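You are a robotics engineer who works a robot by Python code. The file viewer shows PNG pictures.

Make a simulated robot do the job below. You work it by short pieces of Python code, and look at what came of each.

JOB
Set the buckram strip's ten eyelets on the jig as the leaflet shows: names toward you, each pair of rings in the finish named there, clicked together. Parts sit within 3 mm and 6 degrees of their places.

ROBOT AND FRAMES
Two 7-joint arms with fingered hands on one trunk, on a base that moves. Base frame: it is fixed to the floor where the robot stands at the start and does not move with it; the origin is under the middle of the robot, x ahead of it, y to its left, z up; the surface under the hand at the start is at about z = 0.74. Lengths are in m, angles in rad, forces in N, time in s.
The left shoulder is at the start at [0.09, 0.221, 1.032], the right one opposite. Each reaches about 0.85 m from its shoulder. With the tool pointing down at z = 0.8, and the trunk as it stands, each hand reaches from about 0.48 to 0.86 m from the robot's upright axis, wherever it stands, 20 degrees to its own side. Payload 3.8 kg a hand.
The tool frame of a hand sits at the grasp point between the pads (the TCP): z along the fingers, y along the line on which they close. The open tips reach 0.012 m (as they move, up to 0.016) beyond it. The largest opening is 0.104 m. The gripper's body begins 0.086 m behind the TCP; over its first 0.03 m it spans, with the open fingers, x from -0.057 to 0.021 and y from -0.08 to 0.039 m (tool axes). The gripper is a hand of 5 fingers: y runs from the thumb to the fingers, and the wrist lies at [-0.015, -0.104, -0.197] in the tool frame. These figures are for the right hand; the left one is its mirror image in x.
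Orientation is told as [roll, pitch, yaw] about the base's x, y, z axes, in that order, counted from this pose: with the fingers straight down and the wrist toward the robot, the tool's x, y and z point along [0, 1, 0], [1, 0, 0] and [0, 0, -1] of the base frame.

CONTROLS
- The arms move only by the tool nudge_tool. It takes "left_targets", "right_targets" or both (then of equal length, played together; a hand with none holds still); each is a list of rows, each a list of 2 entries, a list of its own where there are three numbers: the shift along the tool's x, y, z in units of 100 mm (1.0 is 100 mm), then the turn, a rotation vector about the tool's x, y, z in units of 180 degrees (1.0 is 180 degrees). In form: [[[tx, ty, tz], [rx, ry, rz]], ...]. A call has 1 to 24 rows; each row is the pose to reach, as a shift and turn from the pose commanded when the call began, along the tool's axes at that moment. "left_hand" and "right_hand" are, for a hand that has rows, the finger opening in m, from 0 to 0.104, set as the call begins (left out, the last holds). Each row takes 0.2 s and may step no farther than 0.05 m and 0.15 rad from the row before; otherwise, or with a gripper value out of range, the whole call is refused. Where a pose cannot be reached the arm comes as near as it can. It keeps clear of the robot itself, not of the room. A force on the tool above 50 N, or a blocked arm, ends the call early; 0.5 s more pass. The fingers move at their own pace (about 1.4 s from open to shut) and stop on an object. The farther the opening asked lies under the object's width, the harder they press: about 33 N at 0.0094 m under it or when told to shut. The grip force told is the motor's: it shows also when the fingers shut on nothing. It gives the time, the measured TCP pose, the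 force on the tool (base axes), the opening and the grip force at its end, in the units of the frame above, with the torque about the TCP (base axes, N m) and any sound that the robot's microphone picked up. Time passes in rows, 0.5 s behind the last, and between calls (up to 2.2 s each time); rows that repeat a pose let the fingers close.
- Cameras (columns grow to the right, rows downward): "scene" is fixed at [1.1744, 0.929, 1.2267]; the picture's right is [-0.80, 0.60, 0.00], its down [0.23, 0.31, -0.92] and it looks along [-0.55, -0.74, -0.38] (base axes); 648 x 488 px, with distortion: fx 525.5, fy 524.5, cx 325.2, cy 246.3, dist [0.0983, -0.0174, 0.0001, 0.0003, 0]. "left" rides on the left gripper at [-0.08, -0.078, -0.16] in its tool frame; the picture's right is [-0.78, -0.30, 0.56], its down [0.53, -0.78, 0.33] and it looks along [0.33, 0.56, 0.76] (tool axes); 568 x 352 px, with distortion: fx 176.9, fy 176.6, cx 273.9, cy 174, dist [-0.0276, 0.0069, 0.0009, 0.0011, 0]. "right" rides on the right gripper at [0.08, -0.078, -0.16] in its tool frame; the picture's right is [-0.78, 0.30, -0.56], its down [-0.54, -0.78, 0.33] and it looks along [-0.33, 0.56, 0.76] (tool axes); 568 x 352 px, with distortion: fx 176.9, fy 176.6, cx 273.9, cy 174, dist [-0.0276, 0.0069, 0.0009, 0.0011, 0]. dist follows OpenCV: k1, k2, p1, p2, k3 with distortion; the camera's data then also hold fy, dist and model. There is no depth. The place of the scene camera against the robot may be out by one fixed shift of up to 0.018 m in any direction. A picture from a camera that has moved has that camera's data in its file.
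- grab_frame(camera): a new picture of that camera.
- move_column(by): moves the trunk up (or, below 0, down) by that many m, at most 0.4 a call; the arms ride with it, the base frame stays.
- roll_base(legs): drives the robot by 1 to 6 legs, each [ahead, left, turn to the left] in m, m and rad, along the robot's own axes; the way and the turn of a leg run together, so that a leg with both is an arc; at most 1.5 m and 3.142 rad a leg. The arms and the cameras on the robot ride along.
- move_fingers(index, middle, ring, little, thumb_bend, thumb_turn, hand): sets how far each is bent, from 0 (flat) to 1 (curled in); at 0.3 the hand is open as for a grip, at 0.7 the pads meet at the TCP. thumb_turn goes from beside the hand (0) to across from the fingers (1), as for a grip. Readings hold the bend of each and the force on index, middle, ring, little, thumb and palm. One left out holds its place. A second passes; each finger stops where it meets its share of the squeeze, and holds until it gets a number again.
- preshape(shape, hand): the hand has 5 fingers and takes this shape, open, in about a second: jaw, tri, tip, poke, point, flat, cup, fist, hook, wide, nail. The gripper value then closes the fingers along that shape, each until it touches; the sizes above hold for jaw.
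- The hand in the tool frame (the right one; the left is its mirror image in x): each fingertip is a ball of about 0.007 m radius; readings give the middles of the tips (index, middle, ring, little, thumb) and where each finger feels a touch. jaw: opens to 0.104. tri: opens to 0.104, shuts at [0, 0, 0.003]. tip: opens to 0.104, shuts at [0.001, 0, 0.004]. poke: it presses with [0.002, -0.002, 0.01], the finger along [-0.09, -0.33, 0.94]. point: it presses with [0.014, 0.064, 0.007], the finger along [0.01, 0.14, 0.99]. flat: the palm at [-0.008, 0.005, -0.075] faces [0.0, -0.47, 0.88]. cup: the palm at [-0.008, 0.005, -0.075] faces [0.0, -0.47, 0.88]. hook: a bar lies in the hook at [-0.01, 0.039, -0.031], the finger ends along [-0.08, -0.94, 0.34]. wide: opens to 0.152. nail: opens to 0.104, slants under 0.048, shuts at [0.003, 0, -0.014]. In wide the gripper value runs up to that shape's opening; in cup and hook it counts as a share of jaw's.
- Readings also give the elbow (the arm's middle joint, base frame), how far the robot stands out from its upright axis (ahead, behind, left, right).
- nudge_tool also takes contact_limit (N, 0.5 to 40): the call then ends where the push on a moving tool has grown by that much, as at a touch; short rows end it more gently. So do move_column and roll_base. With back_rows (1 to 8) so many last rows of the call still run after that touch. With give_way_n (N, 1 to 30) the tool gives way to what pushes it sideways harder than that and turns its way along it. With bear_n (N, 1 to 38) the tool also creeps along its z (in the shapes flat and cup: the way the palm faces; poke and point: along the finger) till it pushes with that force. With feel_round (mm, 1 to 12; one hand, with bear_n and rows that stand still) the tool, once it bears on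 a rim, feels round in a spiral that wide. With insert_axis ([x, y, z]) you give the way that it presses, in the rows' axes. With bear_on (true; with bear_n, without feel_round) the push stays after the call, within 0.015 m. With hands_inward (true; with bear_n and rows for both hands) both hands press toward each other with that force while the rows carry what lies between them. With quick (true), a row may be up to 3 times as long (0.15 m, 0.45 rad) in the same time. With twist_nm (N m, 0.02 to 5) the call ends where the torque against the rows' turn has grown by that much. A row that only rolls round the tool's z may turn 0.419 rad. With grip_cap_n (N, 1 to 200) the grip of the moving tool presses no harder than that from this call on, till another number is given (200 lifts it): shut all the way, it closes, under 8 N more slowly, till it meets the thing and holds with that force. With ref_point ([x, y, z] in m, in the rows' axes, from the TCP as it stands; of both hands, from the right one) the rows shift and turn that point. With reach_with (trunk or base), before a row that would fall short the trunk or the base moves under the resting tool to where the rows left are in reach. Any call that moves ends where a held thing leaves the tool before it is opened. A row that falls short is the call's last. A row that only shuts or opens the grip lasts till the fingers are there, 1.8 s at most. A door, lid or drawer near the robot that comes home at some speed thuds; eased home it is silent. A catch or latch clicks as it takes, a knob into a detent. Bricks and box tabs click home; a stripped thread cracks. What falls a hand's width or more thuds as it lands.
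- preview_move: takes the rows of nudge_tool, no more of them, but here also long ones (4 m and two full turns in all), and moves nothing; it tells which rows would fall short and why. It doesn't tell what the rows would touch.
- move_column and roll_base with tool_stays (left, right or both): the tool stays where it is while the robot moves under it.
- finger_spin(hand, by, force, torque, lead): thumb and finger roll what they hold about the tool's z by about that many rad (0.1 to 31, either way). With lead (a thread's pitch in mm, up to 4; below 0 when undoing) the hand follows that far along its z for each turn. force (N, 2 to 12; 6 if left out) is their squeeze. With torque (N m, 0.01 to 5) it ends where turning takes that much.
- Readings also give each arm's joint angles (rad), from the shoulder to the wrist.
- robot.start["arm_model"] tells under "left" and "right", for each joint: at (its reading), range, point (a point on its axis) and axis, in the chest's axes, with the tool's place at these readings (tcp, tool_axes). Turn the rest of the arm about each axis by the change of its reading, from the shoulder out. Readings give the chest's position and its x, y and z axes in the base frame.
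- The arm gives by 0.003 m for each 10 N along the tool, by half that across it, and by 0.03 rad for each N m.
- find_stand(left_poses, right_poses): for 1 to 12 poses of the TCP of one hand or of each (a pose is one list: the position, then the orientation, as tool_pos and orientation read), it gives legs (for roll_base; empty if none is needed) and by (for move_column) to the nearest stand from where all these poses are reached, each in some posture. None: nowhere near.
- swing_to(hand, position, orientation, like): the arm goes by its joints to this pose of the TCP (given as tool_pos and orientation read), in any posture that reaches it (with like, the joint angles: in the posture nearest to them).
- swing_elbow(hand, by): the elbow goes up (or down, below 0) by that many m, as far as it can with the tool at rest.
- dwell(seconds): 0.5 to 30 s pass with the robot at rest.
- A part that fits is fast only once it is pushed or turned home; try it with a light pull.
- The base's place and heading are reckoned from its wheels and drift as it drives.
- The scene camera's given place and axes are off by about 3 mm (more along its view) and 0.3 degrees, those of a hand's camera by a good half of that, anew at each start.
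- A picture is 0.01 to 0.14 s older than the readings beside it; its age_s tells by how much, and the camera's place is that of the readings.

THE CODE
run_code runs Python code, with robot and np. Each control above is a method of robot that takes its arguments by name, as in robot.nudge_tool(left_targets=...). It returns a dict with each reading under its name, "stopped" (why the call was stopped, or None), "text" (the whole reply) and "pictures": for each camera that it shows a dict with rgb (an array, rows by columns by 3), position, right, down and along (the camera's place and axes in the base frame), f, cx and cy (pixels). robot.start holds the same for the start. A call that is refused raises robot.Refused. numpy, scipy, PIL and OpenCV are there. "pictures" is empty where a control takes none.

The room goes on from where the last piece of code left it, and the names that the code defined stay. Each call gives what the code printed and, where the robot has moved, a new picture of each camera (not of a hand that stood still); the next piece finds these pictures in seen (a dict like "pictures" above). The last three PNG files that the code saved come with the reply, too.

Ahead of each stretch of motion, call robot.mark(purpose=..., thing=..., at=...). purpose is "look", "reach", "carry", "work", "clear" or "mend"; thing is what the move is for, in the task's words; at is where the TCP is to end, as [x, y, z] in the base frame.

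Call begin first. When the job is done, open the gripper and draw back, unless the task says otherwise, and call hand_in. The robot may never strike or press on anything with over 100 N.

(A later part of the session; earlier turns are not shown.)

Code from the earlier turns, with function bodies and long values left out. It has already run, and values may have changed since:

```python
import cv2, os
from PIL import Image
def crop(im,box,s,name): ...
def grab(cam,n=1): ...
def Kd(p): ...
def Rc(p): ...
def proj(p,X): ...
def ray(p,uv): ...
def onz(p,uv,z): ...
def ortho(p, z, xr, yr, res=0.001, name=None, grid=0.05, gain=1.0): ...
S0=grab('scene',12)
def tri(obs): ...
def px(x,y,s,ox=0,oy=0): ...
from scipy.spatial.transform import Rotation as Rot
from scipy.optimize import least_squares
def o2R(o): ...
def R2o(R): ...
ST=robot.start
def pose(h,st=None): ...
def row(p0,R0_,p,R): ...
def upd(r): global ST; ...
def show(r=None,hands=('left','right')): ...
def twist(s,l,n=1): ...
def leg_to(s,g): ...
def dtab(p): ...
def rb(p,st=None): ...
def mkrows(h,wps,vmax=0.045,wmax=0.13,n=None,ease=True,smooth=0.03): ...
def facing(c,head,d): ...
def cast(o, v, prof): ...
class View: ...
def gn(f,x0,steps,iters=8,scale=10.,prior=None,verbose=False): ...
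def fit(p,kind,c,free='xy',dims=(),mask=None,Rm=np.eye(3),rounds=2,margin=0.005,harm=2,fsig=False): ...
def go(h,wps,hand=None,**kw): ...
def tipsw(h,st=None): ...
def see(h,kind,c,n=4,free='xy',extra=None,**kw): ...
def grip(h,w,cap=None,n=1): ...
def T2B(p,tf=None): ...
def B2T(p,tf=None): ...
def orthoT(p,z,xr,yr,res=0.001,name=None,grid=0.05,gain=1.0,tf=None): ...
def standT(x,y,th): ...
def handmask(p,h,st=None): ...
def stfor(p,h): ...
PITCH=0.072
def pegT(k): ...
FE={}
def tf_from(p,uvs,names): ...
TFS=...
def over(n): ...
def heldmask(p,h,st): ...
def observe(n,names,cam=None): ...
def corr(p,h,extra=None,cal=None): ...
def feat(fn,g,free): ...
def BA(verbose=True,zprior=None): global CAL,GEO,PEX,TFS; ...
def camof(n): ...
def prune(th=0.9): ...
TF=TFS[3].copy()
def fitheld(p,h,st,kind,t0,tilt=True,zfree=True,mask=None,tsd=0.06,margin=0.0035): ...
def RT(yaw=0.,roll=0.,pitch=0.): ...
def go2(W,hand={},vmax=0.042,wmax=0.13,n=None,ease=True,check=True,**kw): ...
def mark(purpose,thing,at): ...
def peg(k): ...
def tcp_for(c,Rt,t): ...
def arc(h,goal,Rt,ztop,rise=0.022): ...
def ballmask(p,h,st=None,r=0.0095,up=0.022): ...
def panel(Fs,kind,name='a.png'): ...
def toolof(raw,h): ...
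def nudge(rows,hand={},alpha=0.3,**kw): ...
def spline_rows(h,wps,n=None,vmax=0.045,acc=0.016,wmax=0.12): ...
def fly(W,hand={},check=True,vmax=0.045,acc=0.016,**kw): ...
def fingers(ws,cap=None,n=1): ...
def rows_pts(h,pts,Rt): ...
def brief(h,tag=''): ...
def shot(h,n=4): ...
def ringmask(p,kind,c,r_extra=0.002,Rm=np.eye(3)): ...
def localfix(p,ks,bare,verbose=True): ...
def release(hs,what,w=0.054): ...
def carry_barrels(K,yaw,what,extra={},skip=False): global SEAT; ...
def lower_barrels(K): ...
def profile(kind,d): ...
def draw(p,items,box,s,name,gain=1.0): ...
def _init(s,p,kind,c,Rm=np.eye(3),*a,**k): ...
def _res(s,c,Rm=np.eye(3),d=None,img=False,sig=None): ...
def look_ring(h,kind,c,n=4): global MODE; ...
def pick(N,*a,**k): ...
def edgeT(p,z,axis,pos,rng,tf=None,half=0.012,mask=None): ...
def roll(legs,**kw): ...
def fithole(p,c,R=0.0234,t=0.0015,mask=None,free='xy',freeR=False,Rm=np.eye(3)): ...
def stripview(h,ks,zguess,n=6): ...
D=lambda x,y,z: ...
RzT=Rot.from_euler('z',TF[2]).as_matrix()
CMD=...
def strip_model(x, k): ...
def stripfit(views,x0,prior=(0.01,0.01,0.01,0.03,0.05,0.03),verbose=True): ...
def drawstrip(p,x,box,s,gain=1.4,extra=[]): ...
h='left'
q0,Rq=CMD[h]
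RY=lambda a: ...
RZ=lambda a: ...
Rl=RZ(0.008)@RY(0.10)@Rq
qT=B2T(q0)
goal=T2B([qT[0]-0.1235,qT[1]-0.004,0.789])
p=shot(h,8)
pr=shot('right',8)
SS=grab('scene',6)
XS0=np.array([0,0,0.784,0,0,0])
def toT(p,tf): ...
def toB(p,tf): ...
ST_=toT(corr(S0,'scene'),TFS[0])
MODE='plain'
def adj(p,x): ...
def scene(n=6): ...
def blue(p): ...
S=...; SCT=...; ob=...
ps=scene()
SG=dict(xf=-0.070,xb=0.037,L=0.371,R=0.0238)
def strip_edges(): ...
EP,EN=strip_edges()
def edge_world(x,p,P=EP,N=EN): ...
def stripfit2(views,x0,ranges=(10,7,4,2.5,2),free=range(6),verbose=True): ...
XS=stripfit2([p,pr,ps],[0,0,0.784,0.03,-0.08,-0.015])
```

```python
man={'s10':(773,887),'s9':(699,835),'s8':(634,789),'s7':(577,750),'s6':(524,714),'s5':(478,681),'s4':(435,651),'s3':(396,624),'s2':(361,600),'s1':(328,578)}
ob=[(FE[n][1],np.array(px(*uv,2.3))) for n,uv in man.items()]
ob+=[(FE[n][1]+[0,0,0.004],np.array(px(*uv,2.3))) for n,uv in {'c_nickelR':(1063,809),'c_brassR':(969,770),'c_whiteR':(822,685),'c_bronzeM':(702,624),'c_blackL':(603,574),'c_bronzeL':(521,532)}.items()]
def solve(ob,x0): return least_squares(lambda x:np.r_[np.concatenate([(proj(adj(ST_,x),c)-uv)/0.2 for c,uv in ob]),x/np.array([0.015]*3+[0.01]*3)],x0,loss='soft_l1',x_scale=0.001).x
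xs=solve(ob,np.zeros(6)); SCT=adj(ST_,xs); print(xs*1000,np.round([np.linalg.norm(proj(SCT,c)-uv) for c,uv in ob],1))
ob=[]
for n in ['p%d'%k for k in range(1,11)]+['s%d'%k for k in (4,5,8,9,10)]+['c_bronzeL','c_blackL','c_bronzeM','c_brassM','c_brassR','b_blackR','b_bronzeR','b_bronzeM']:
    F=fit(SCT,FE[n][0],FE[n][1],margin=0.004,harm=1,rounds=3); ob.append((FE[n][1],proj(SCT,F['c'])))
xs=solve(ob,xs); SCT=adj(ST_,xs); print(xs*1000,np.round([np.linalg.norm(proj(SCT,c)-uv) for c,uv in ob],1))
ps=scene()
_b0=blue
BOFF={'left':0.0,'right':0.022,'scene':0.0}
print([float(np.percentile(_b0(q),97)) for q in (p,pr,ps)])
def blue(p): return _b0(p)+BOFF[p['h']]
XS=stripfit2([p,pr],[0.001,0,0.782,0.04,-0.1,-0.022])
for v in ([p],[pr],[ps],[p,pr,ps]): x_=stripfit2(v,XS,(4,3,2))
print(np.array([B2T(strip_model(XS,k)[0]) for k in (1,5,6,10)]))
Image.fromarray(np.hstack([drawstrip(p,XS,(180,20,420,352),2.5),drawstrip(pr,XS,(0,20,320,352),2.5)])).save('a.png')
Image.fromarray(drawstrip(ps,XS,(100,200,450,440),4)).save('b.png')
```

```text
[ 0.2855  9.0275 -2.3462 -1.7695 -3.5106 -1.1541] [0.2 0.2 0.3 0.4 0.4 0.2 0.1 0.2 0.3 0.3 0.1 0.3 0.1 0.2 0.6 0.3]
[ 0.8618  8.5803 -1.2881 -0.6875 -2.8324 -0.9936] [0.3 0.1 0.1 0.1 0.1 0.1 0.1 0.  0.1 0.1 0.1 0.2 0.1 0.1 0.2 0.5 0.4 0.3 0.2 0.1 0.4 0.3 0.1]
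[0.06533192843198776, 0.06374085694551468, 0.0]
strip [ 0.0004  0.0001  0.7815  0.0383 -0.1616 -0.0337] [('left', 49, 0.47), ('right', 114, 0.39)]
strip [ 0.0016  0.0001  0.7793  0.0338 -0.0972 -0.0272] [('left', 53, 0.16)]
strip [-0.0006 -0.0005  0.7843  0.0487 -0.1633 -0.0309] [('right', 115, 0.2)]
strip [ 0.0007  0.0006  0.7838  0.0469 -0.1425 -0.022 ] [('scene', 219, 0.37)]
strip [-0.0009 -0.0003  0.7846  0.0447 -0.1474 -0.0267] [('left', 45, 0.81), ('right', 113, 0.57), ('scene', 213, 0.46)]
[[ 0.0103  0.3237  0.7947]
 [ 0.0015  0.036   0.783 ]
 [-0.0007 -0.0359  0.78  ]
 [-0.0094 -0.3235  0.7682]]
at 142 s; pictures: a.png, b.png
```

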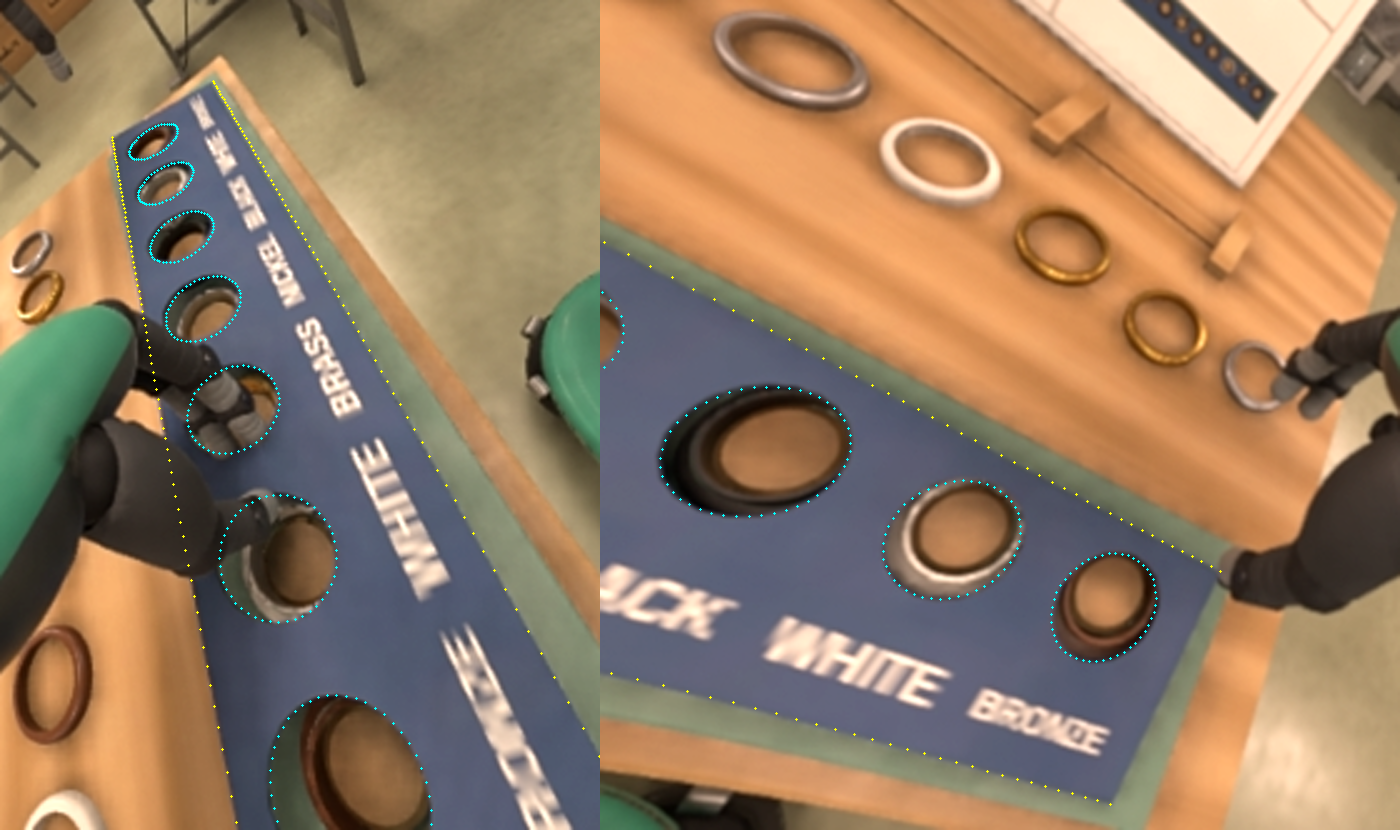

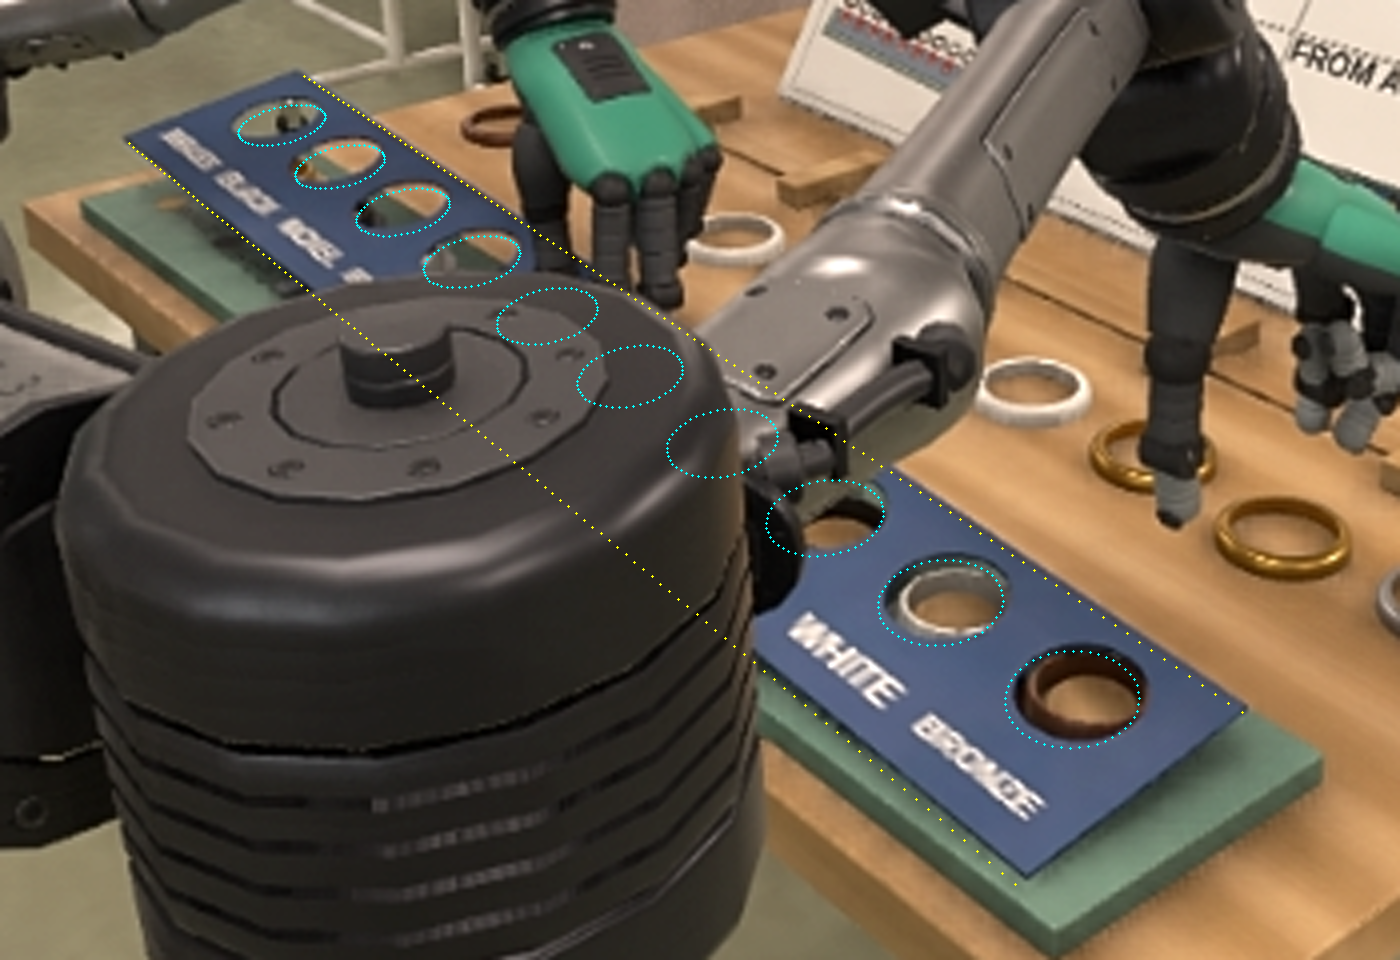

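```python
BOFF['left']=0.02
def refine_cam(p,names,extra=[]):
    global MODE
    ob=list(extra)
    for n in names:
        kind,c=FE[n]; c=T2B(c); MODE='orth' if ('white' in n or 'nickel' in n) else 'plain'
        V=View(p,kind,c,mask=p['m'])
        if V.ok and V.frac>0.8:
            F=fit(p,kind,c,mask=p['m'],margin=0.004,rounds=3); ob.append((c,proj(p,F['c']))); print('  ',n,((B2T(F['c'])-FE[n][1])*1000).round(1))
    MODE='plain'
    x=least_squares(lambda x:np.r_[np.concatenate([(proj(adj(p,x),c)-uv)/0.4 for c,uv in ob]),x/np.array([0.001]*3+[0.002]*3)],np.zeros(6),loss='soft_l1',x_scale=0.001).x
    print(x*1000); return adj(p,x)
pr2=refine_cam(pr,['c_nickelM','c_whiteR','c_brassM','c_brassR'])
for n in ('c_bronzeL','c_whiteR','c_brassR','c_nickelR'):
    F=fit(ps,'cap',T2B(FE[n][1]),margin=0.004,harm=1); print('scene',n,((B2T(F['c'])-FE[n][1])*1000).round(1))
x0=np.array([0.0005,0.0003,0.7838,0.046,-0.145,-0.024])
for v in ([p],[pr2],[ps],[p,ps],[p,pr2,ps]): XS=stripfit2(v,x0,(4,3,2))
print(np.array([B2T(strip_model(XS,k)[0]) for k in (1,5,6,10)]), B2T(p['tool'][0]),B2T(CMD['left'][0]))
```

```text
c_nickelM [ 1.  -2.5  0. ]
   c_whiteR [-0.3 -0.3  0. ]
   c_brassM [1.  1.5 0. ]
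   c_brassR [-0.1 -0.2  0. ]
[ 0.5942  0.3101 -1.2488 -0.5535  0.873  -0.116 ]
scene c_bronzeL [-0.3  0.4  0. ]
scene c_whiteR [1.4 0.4 0. ]
scene c_brassR [1.2 2.  0. ]
scene c_nickelR [ 0.4 -0.2  0. ]
strip [ 0.0013  0.0001  0.7816  0.0373 -0.1245 -0.0284] [('left', 188, 0.31)]
strip [-0.0015 -0.0005  0.7858  0.0502 -0.1628 -0.0305] [('right', 115, 0.2)]
strip [ 0.0008  0.0007  0.7837  0.0471 -0.1433 -0.0218] [('scene', 220, 0.36)]
strip [ 0.0007  0.0003  0.784   0.0451 -0.1437 -0.025 ] [('left', 189, 0.37), ('scene', 217, 0.37)]
strip [-0.0003  0.0002  0.7844  0.0439 -0.1538 -0.0323] [('left', 191, 0.63), ('right', 113, 0.54), ('scene', 209, 0.73)]
[[ 0.0091  0.3237  0.7993]
 [ 0.0008  0.0362  0.786 ]
 [-0.0013 -0.0357  0.7827]
 [-0.0096 -0.3233  0.7694]] [-0.0008 -0.0041  0.7895] [-0.0011 -0.0035  0.7892]
at 142 s; pictures: none, as the robot has not moved
```

```python
XS=np.array([0.0007,0.0003,0.784,0.045,-0.144,-0.025]); h='left'
def strip_rows(XS,XT,fr):
    q0,Rq=CMD['left']; c0=T2B(XS[:3]); dRv=RzT@(Rot.from_rotvec(XT[3:])*Rot.from_rotvec(XS[3:]).inv()).as_rotvec(); dc=T2B(XT[:3])-c0; rows=[]
    for fa,fz in fr:
        dR=Rot.from_rotvec(dRv*fa).as_matrix(); rows.append(row(q0,Rq,c0+dR@(q0-c0)+dc*[fa,fa,fz],dR@Rq))
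    return rows
XT=np.array([0.0,0.0,0.7775,0.012,-0.05,0.001])
rows=strip_rows(XS,XT,[(0.3,0),(0.7,0),(1,0.25),(1,0.7),(1,1)])
print(robot.preview_move(left_targets=rows)['text'].split('\n')[0])
nudge({h:rows},contact_limit=3); brief(h); print(ST['left_fingertips'])
p=shot(h,6); pr=shot('right',6); ps=scene()
XS=stripfit2([p,ps],XT,(8,5,3,2)); stripfit2([pr],XS,(4,3,2)); stripfit2([ps],XS,(3,2))
print(np.array([B2T(strip_model(XS,k)[0]) for k in (1,5,6,10)]))
Image.fromarray(np.hstack([drawstrip(p,XS,(180,20,420,352),2.5),drawstrip(pr,XS,(0,20,320,352),2.5)])).save('a.png')
Image.fromarray(drawstrip(ps,XS,(100,200,450,440),4)).save('b.png')
```

```text
every row is in reach
 t 143.1 left [0.8179, 0.1612, 0.7817] F [-0.4, 0.8, -0.6] gap 0.0175 grip 10.5 ff [4.4, 6.3, 0.0, 0.0, 9.6, 0.0] elb z 0.8684
    | left_touch: [[-0.0113, 0.0104, 0.0093], [0.0109, 0.0105, 0.0035], -, -, [0.0003, -0.0137, 0.0024]]
[[-0.0083, 0.0135, 0.0037], [0.0091, 0.0151, 0.0046], [0.0254, -0.0042, -0.0657], [0.0376, -0.0051, -0.0699], [0.0002, -0.0188, 0.0041]]
strip [ 0.0005  0.0012  0.7777  0.0198 -0.0988  0.0106] [('left', 189, 0.38), ('scene', 219, 0.45)]
strip [-0.0017 -0.0005  0.7787  0.023  -0.1103  0.0055] [('right', 116, 0.2)]
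strip [-0.0017 -0.0013  0.7795  0.0194 -0.0935  0.0124] [('scene', 216, 0.33)]
[[-0.0032  0.3251  0.784 ]
 [ 0.0001  0.0372  0.7784]
 [ 0.0009 -0.0348  0.777 ]
 [ 0.0042 -0.3227  0.7715]]
at 143 s; pictures: scene, left, a.png, b.png
```

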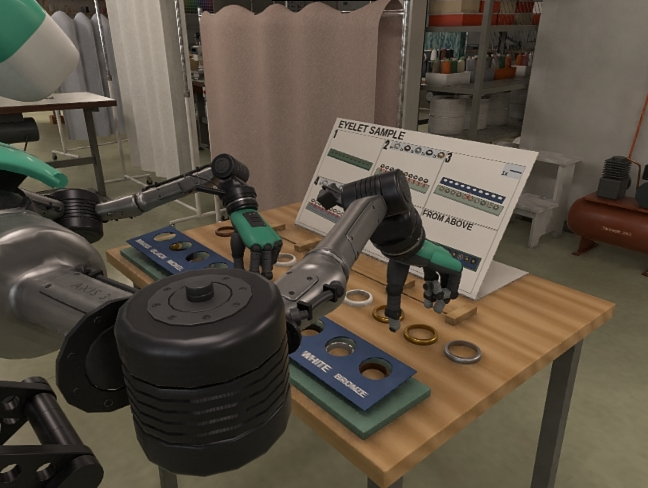

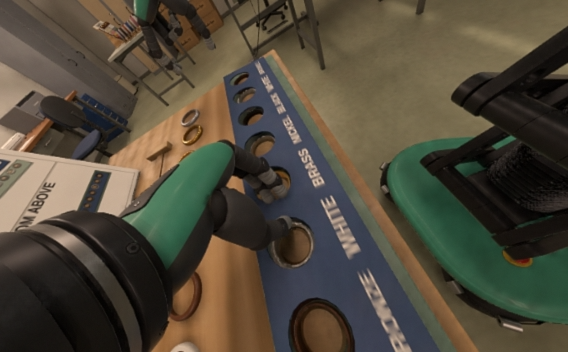

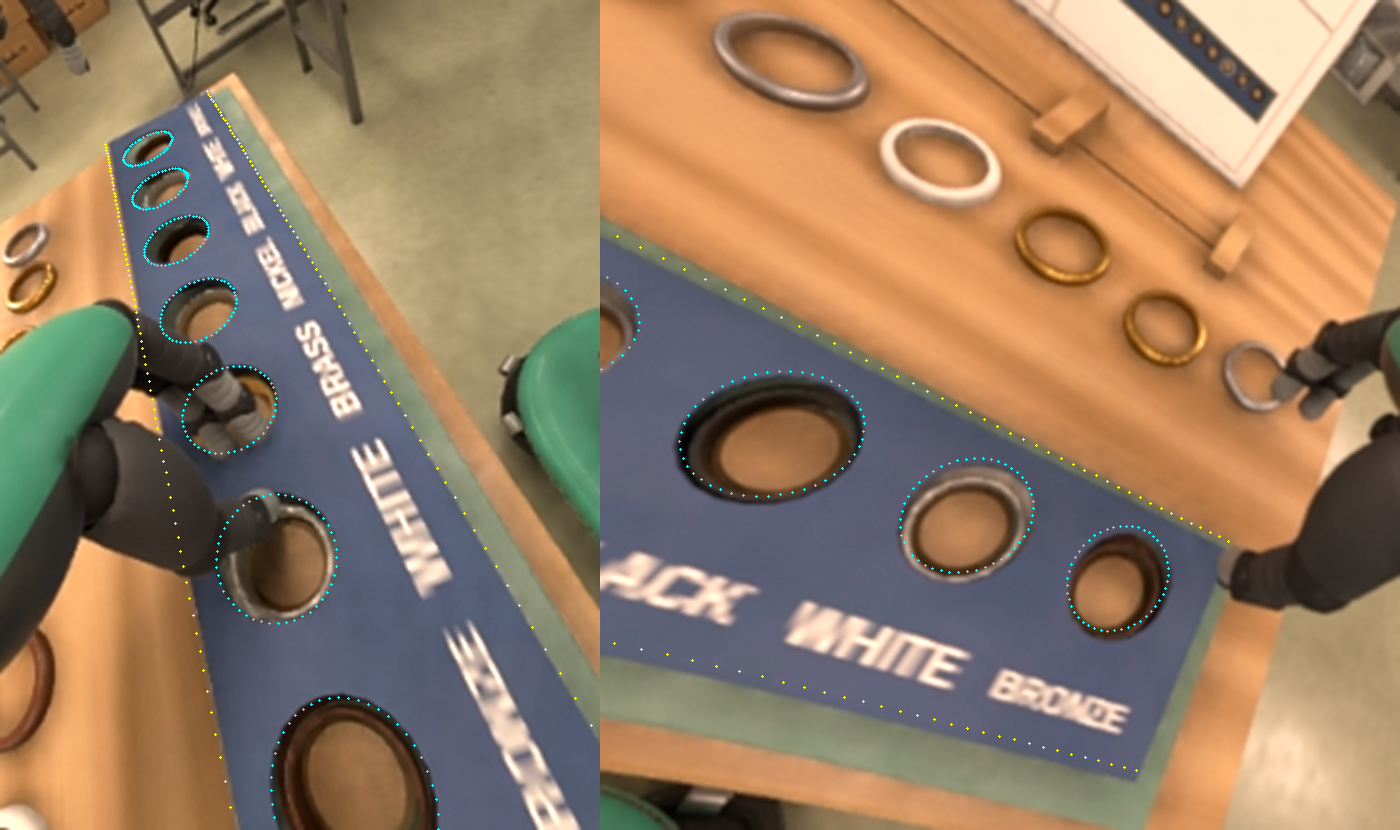

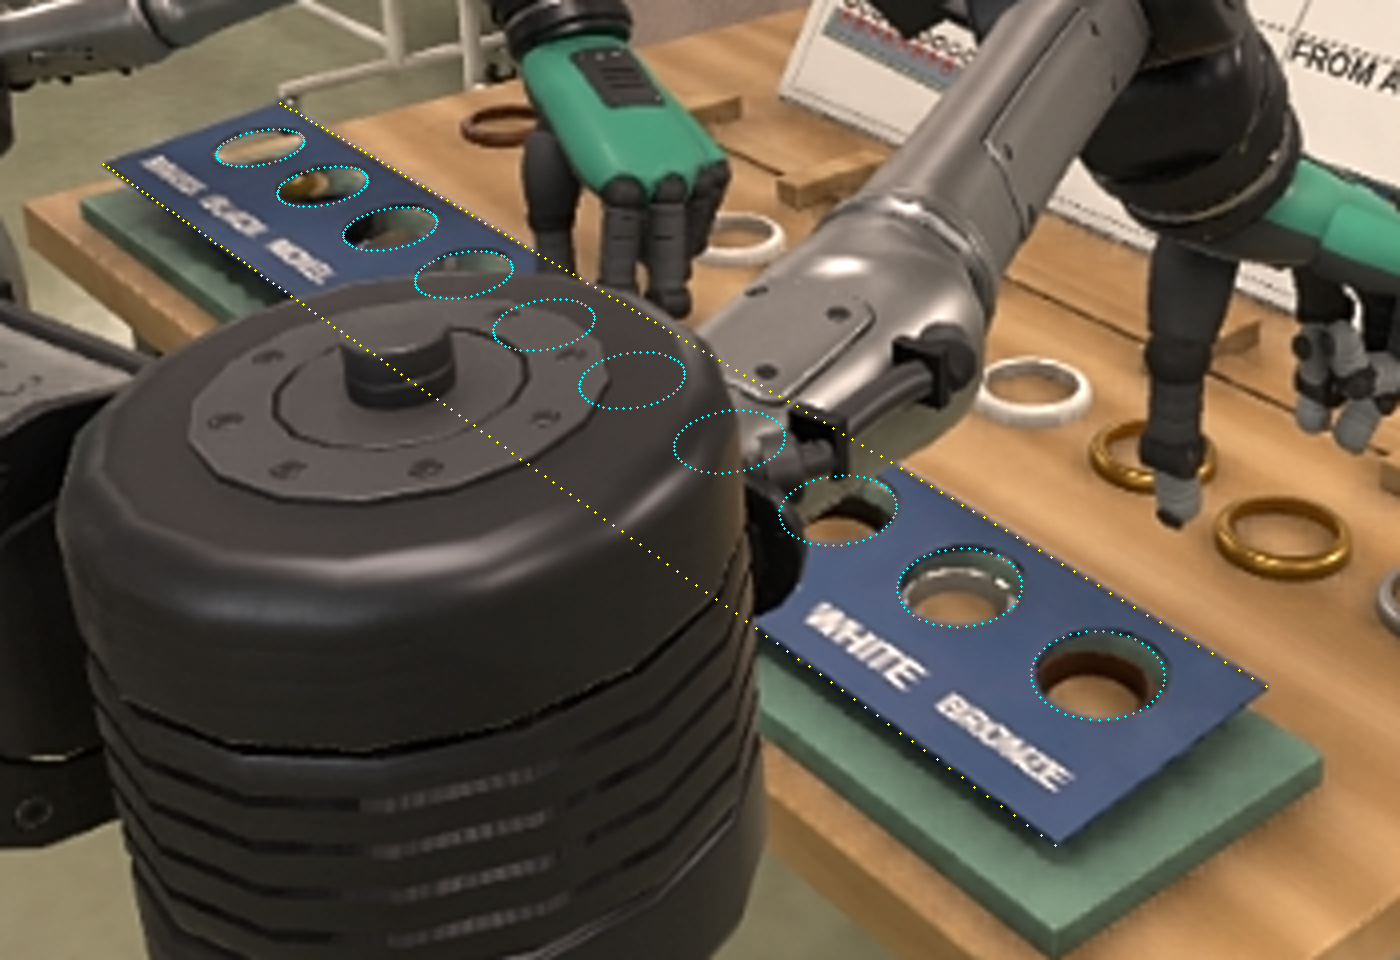

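```python
XS=np.array([-0.0007,0.0002,0.7782,0.02,-0.098,0.010]); XT=np.array([0.0,0.0,0.775,0.02,-0.098,0.0005])
nudge({h:strip_rows(XS,XT,[(0.7,0),(1,0.5),(1,1)])},contact_limit=3); brief(h); print(ST['left_fingertips'])
p=shot(h,6); pr=shot('right',6); ps=scene()
XS=stripfit2([p,ps],XT,(6,4,3,2)); stripfit2([pr],XS,(4,3,2)); stripfit2([ps],XS,(3,2))
print(np.array([B2T(strip_model(XS,k)[0]) for k in (1,5,6,10)]))
Image.fromarray(np.hstack([draw(p,[],(180,20,420,352),2.5,None,1.4),draw(pr,[],(0,20,320,352),2.5,None,1.4)])).save('a.png')
draw(ps,[],(100,200,450,440),4,'b.png',1.4)
```

```text
t 144.1 left [0.816, 0.1632, 0.7821] F [1.5, 0.4, 0.5] gap 0.0176 grip 10.1 ff [5.0, 8.5, 0.1, 0.0, 9.9, 0.0] elb z 0.8698
    | left_touch: [[-0.011, 0.0115, 0.0089], [0.0113, 0.0117, 0.0033], -, -, [-0.001, -0.0147, 0.0033]]
[[-0.0083, 0.0135, 0.0037], [0.0088, 0.0136, 0.0031], [0.0254, -0.0042, -0.0657], [0.0376, -0.0051, -0.0699], [-0.0014, -0.0203, 0.0034]]
strip [ 0.0004  0.0003  0.7756  0.0095 -0.1304  0.0328] [('left', 191, 0.39), ('scene', 214, 0.61)]
strip [-0.0014 -0.0008  0.7776  0.018  -0.1083  0.0298] [('right', 116, 0.43)]
strip [-0.0019 -0.0011  0.7766  0.0098 -0.1138  0.0358] [('scene', 212, 0.36)]
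[[-0.0104  0.3242  0.7779]
 [-0.0008  0.0363  0.7758]
 [ 0.0016 -0.0356  0.7753]
 [ 0.0112 -0.3235  0.7732]]
at 144 s; pictures: scene, a.png, b.png
```

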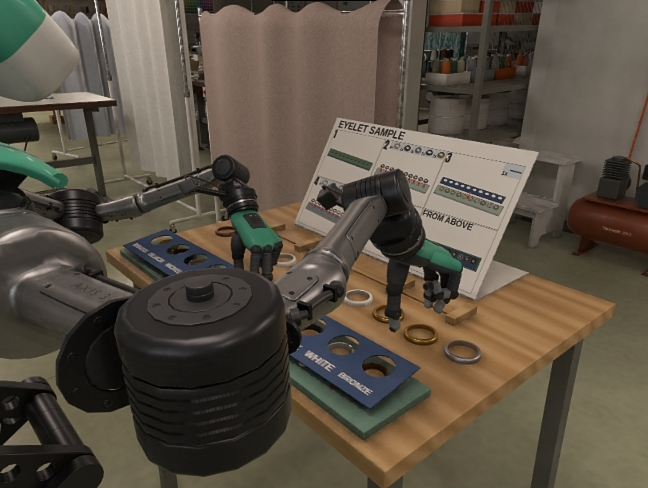

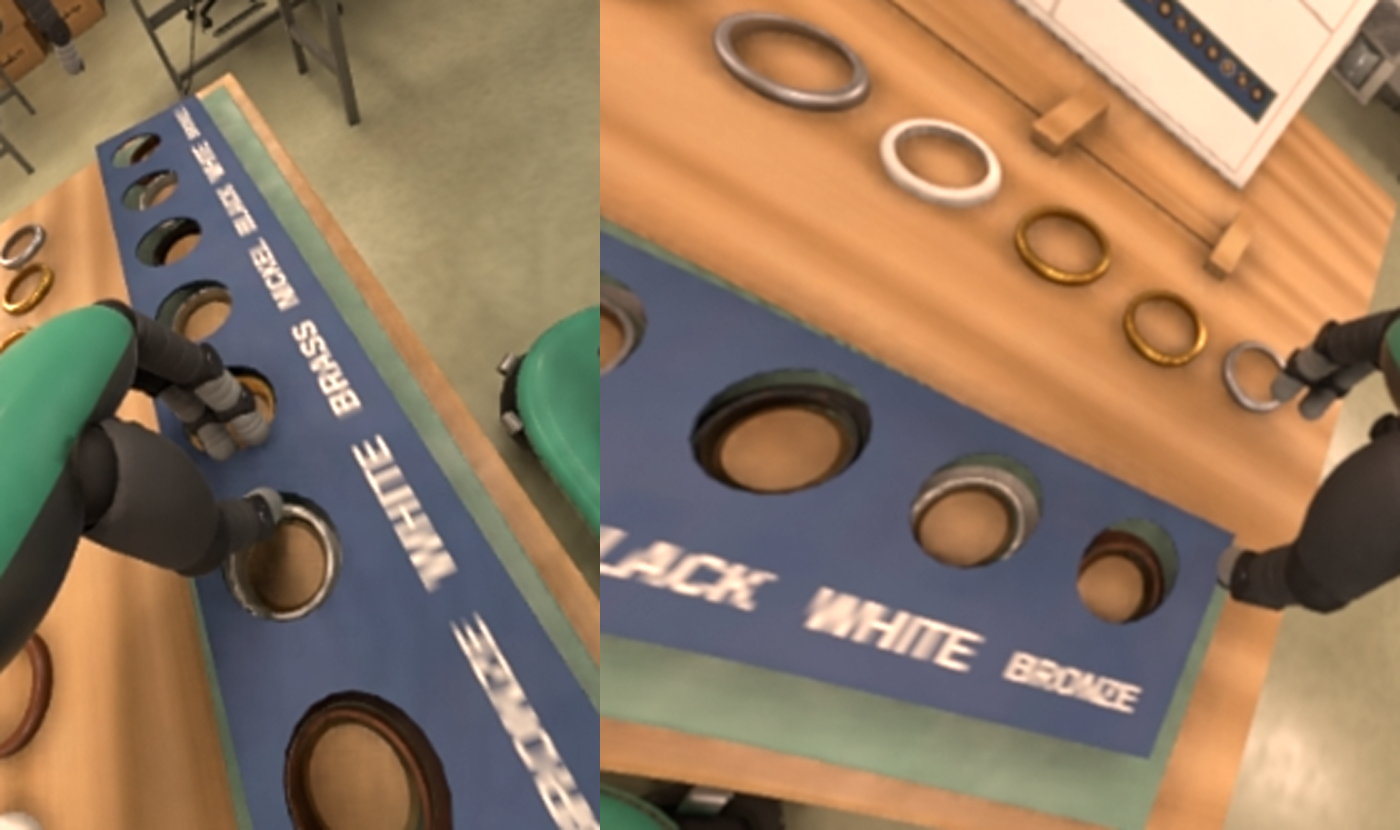

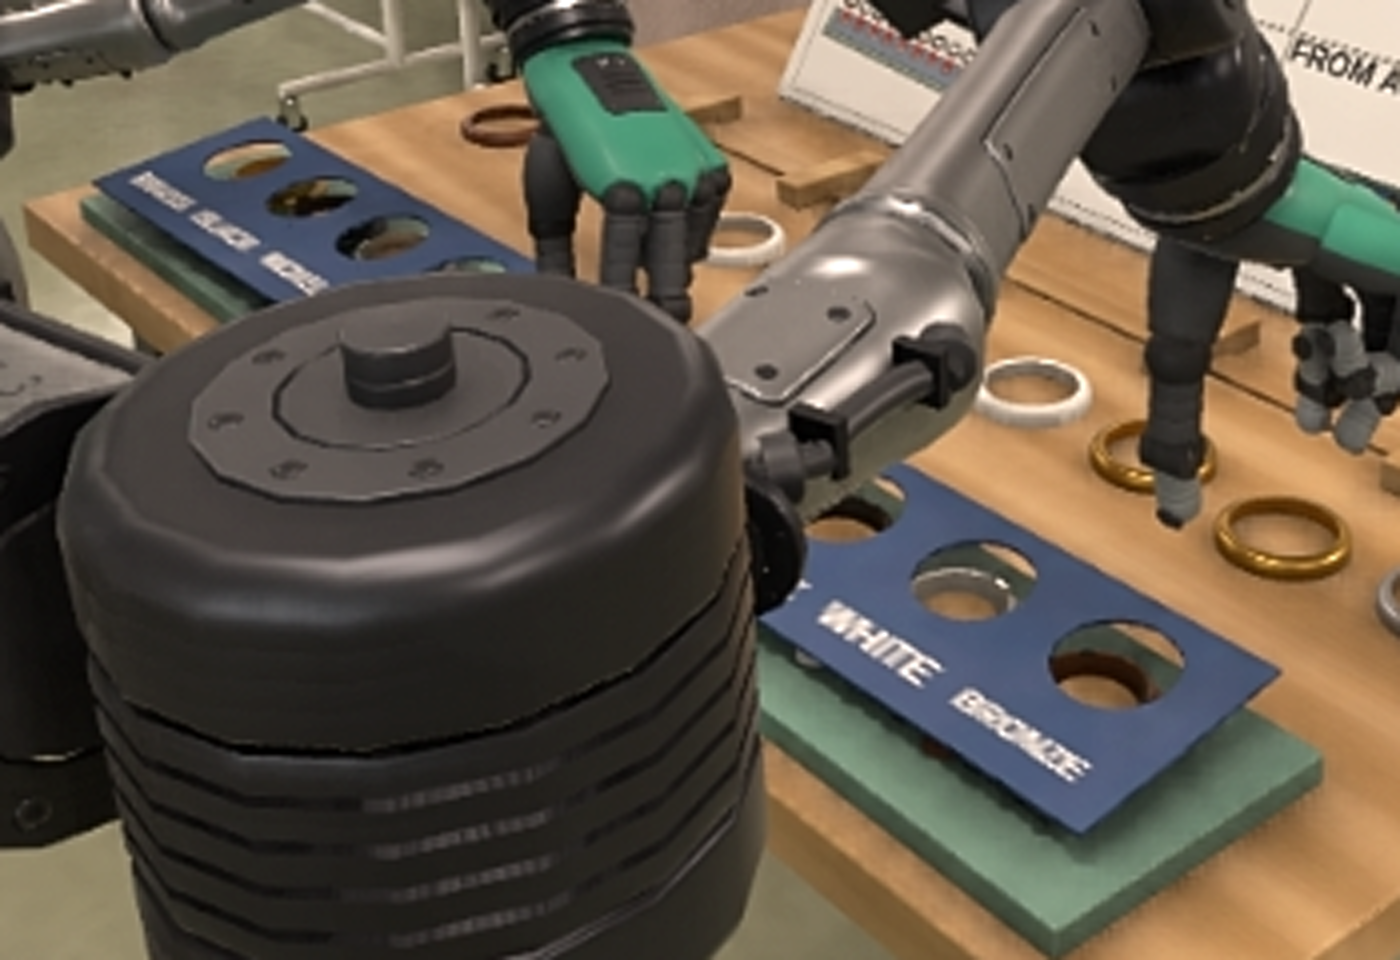

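```python
XS=np.array([-0.0008,-0.0003,0.7762,0.011,-0.118,0.033]); XT=np.array([0.0,0.0,0.7765,0.032,-0.118,-0.001])
def stripcheck(x0,name=True):
    global p,pr,ps
    p=shot('left',6); pr=shot('right',6); ps=scene()
    x=stripfit2([p,ps],x0,(8,6,4,3,2)); a=stripfit2([pr],x,(4,3,2)); b=stripfit2([ps],x,(3,2))
    for y in (x,a,b): print(np.array([B2T(strip_model(y,k)[0]) for k in (1,10)]).round(4).tolist())
    Image.fromarray(np.hstack([draw(p,[],(180,20,420,352),2.5,None,1.4),draw(pr,[],(0,20,320,352),2.5,None,1.4)])).save('a.png')
    draw(ps,[],(100,200,450,440),4,'b.png',1.4); return x
nudge({h:strip_rows(XS,XT,[(0.3,1),(0.6,1),(0.85,1),(1,1)])}); brief(h); print(ST['left_fingertips'])
XS=stripcheck(XT)
```

```text
t 145.1 left [0.8163, 0.1606, 0.7792] F [0.6, -0.1, 2.6] gap 0.0175 grip 9.7 ff [5.5, 9.7, 0.1, 0.1, 9.8, 0.1] elb z 0.8707
    | left_touch: [[-0.0107, 0.012, 0.0097], [0.0111, 0.0121, 0.0053], -, -, [0.0, -0.0142, 0.004]]
[[-0.0083, 0.0135, 0.0037], [0.009, 0.0141, 0.0032], [0.0254, -0.0042, -0.0657], [0.0376, -0.0051, -0.0699], [0.001, -0.0201, 0.0029]]
strip [ 0.0014  0.0023  0.7744  0.0106 -0.1134  0.0054] [('left', 180, 0.51), ('scene', 217, 0.37)]
strip [-0.0005  0.0004  0.7766  0.025  -0.1216 -0.0077] [('right', 115, 0.19)]
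strip [-0.0006  0.0004  0.7759  0.0094 -0.1082  0.0073] [('scene', 213, 0.31)]
[[-0.0005, 0.3263, 0.7777], [0.0033, -0.3217, 0.7711]]
[[0.0015, 0.3243, 0.7849], [-0.0025, -0.3235, 0.7684]]
[[-0.0032, 0.3243, 0.7788], [0.0019, -0.3236, 0.773]]
at 145 s; pictures: scene, a.png, b.png
```

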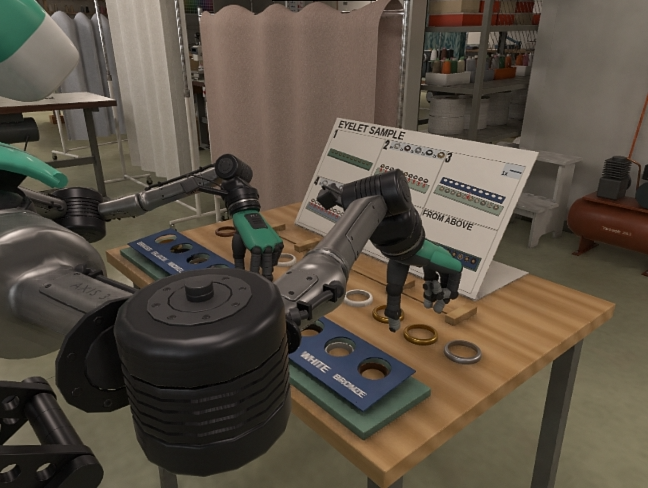

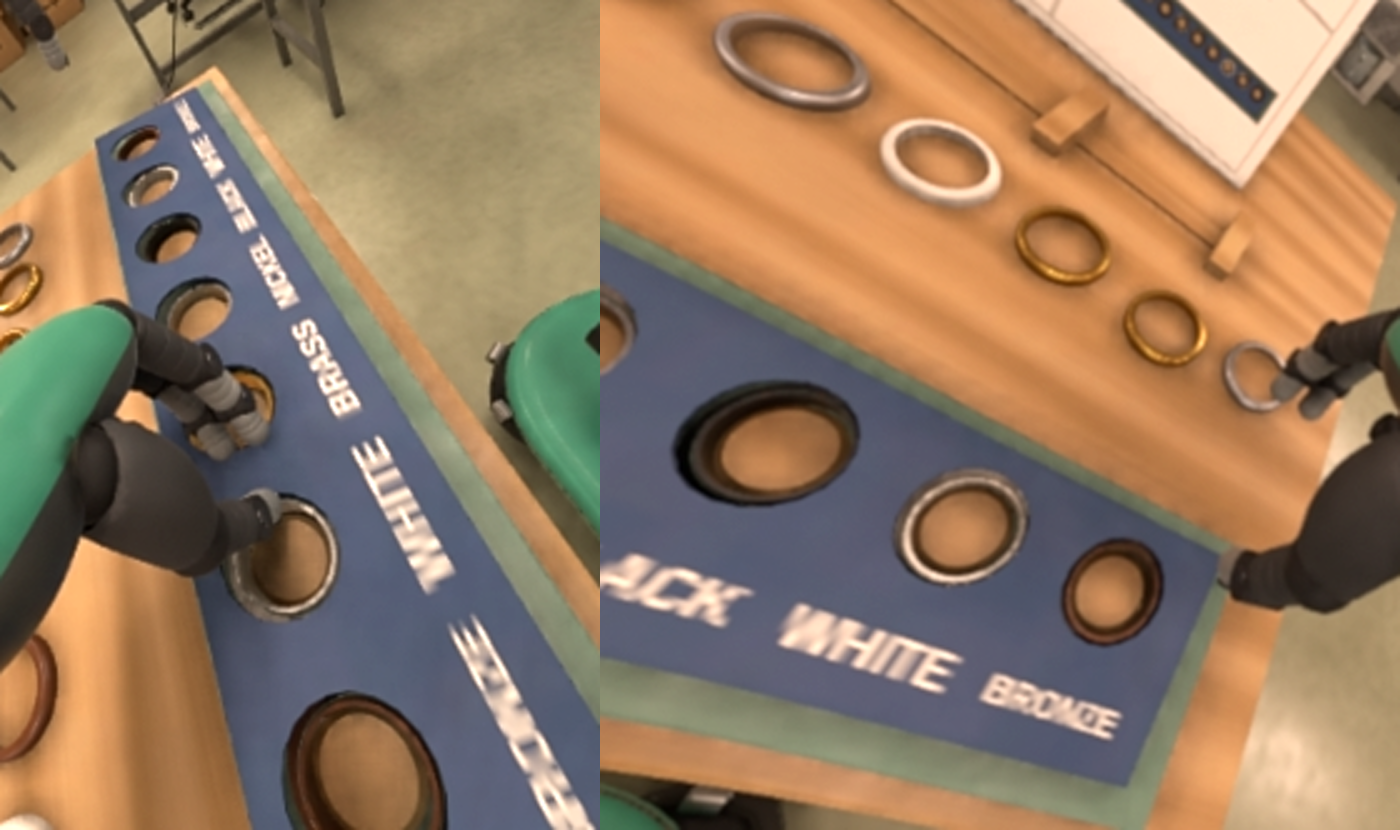

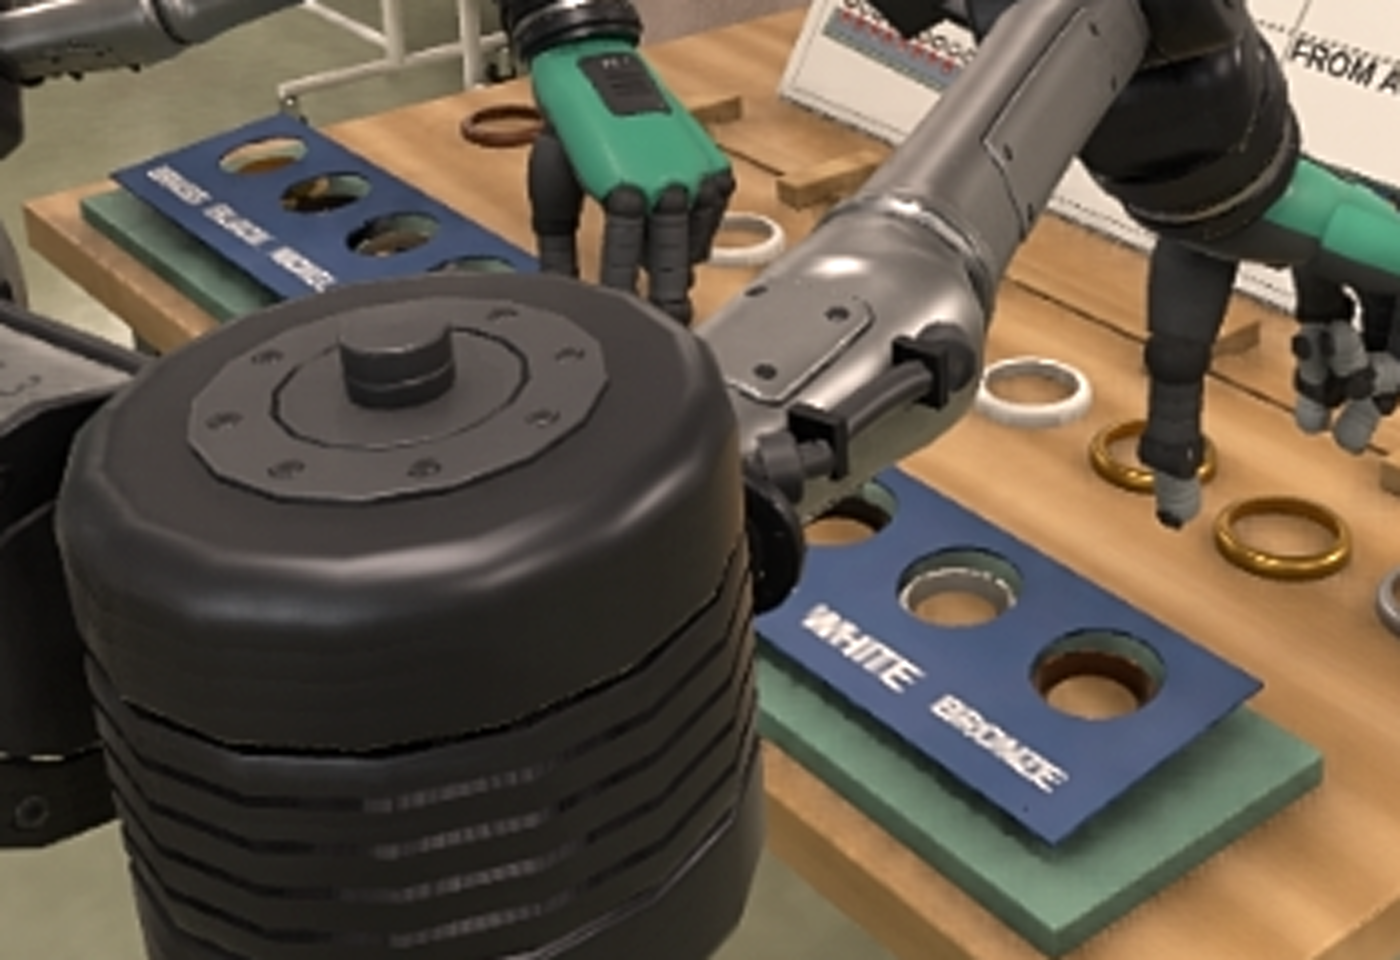

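```python
XS=stripcheck(XS)
a=draw(pr,[('barrel',peg(k)) for k in (8,9,10)],(20,160,260,290),6,'a.png',1.8)
draw(ps,[('barrel',peg(k)) for k in (9,10)],(315,325,405,395),12,'b.png',1.8)
draw(ps,[('barrel',peg(k)) for k in (1,2,3)],(140,220,230,280),12,'c.png',1.8)
```

```text
strip [ 0.0014  0.0023  0.7744  0.0106 -0.114   0.0056] [('left', 181, 0.53), ('scene', 213, 0.37)]
strip [-0.0005  0.0003  0.7772  0.0275 -0.1177 -0.0077] [('right', 115, 0.18)]
strip [-0.0005  0.0005  0.7758  0.0096 -0.1089  0.0074] [('scene', 210, 0.33)]
[[-0.0006, 0.3263, 0.7777], [0.0034, -0.3216, 0.771]]
[[0.0015, 0.3242, 0.7862], [-0.0025, -0.3236, 0.7682]]
[[-0.0031, 0.3245, 0.7788], [0.002, -0.3235, 0.7728]]
at 145 s; pictures: a.png, b.png, c.png
```

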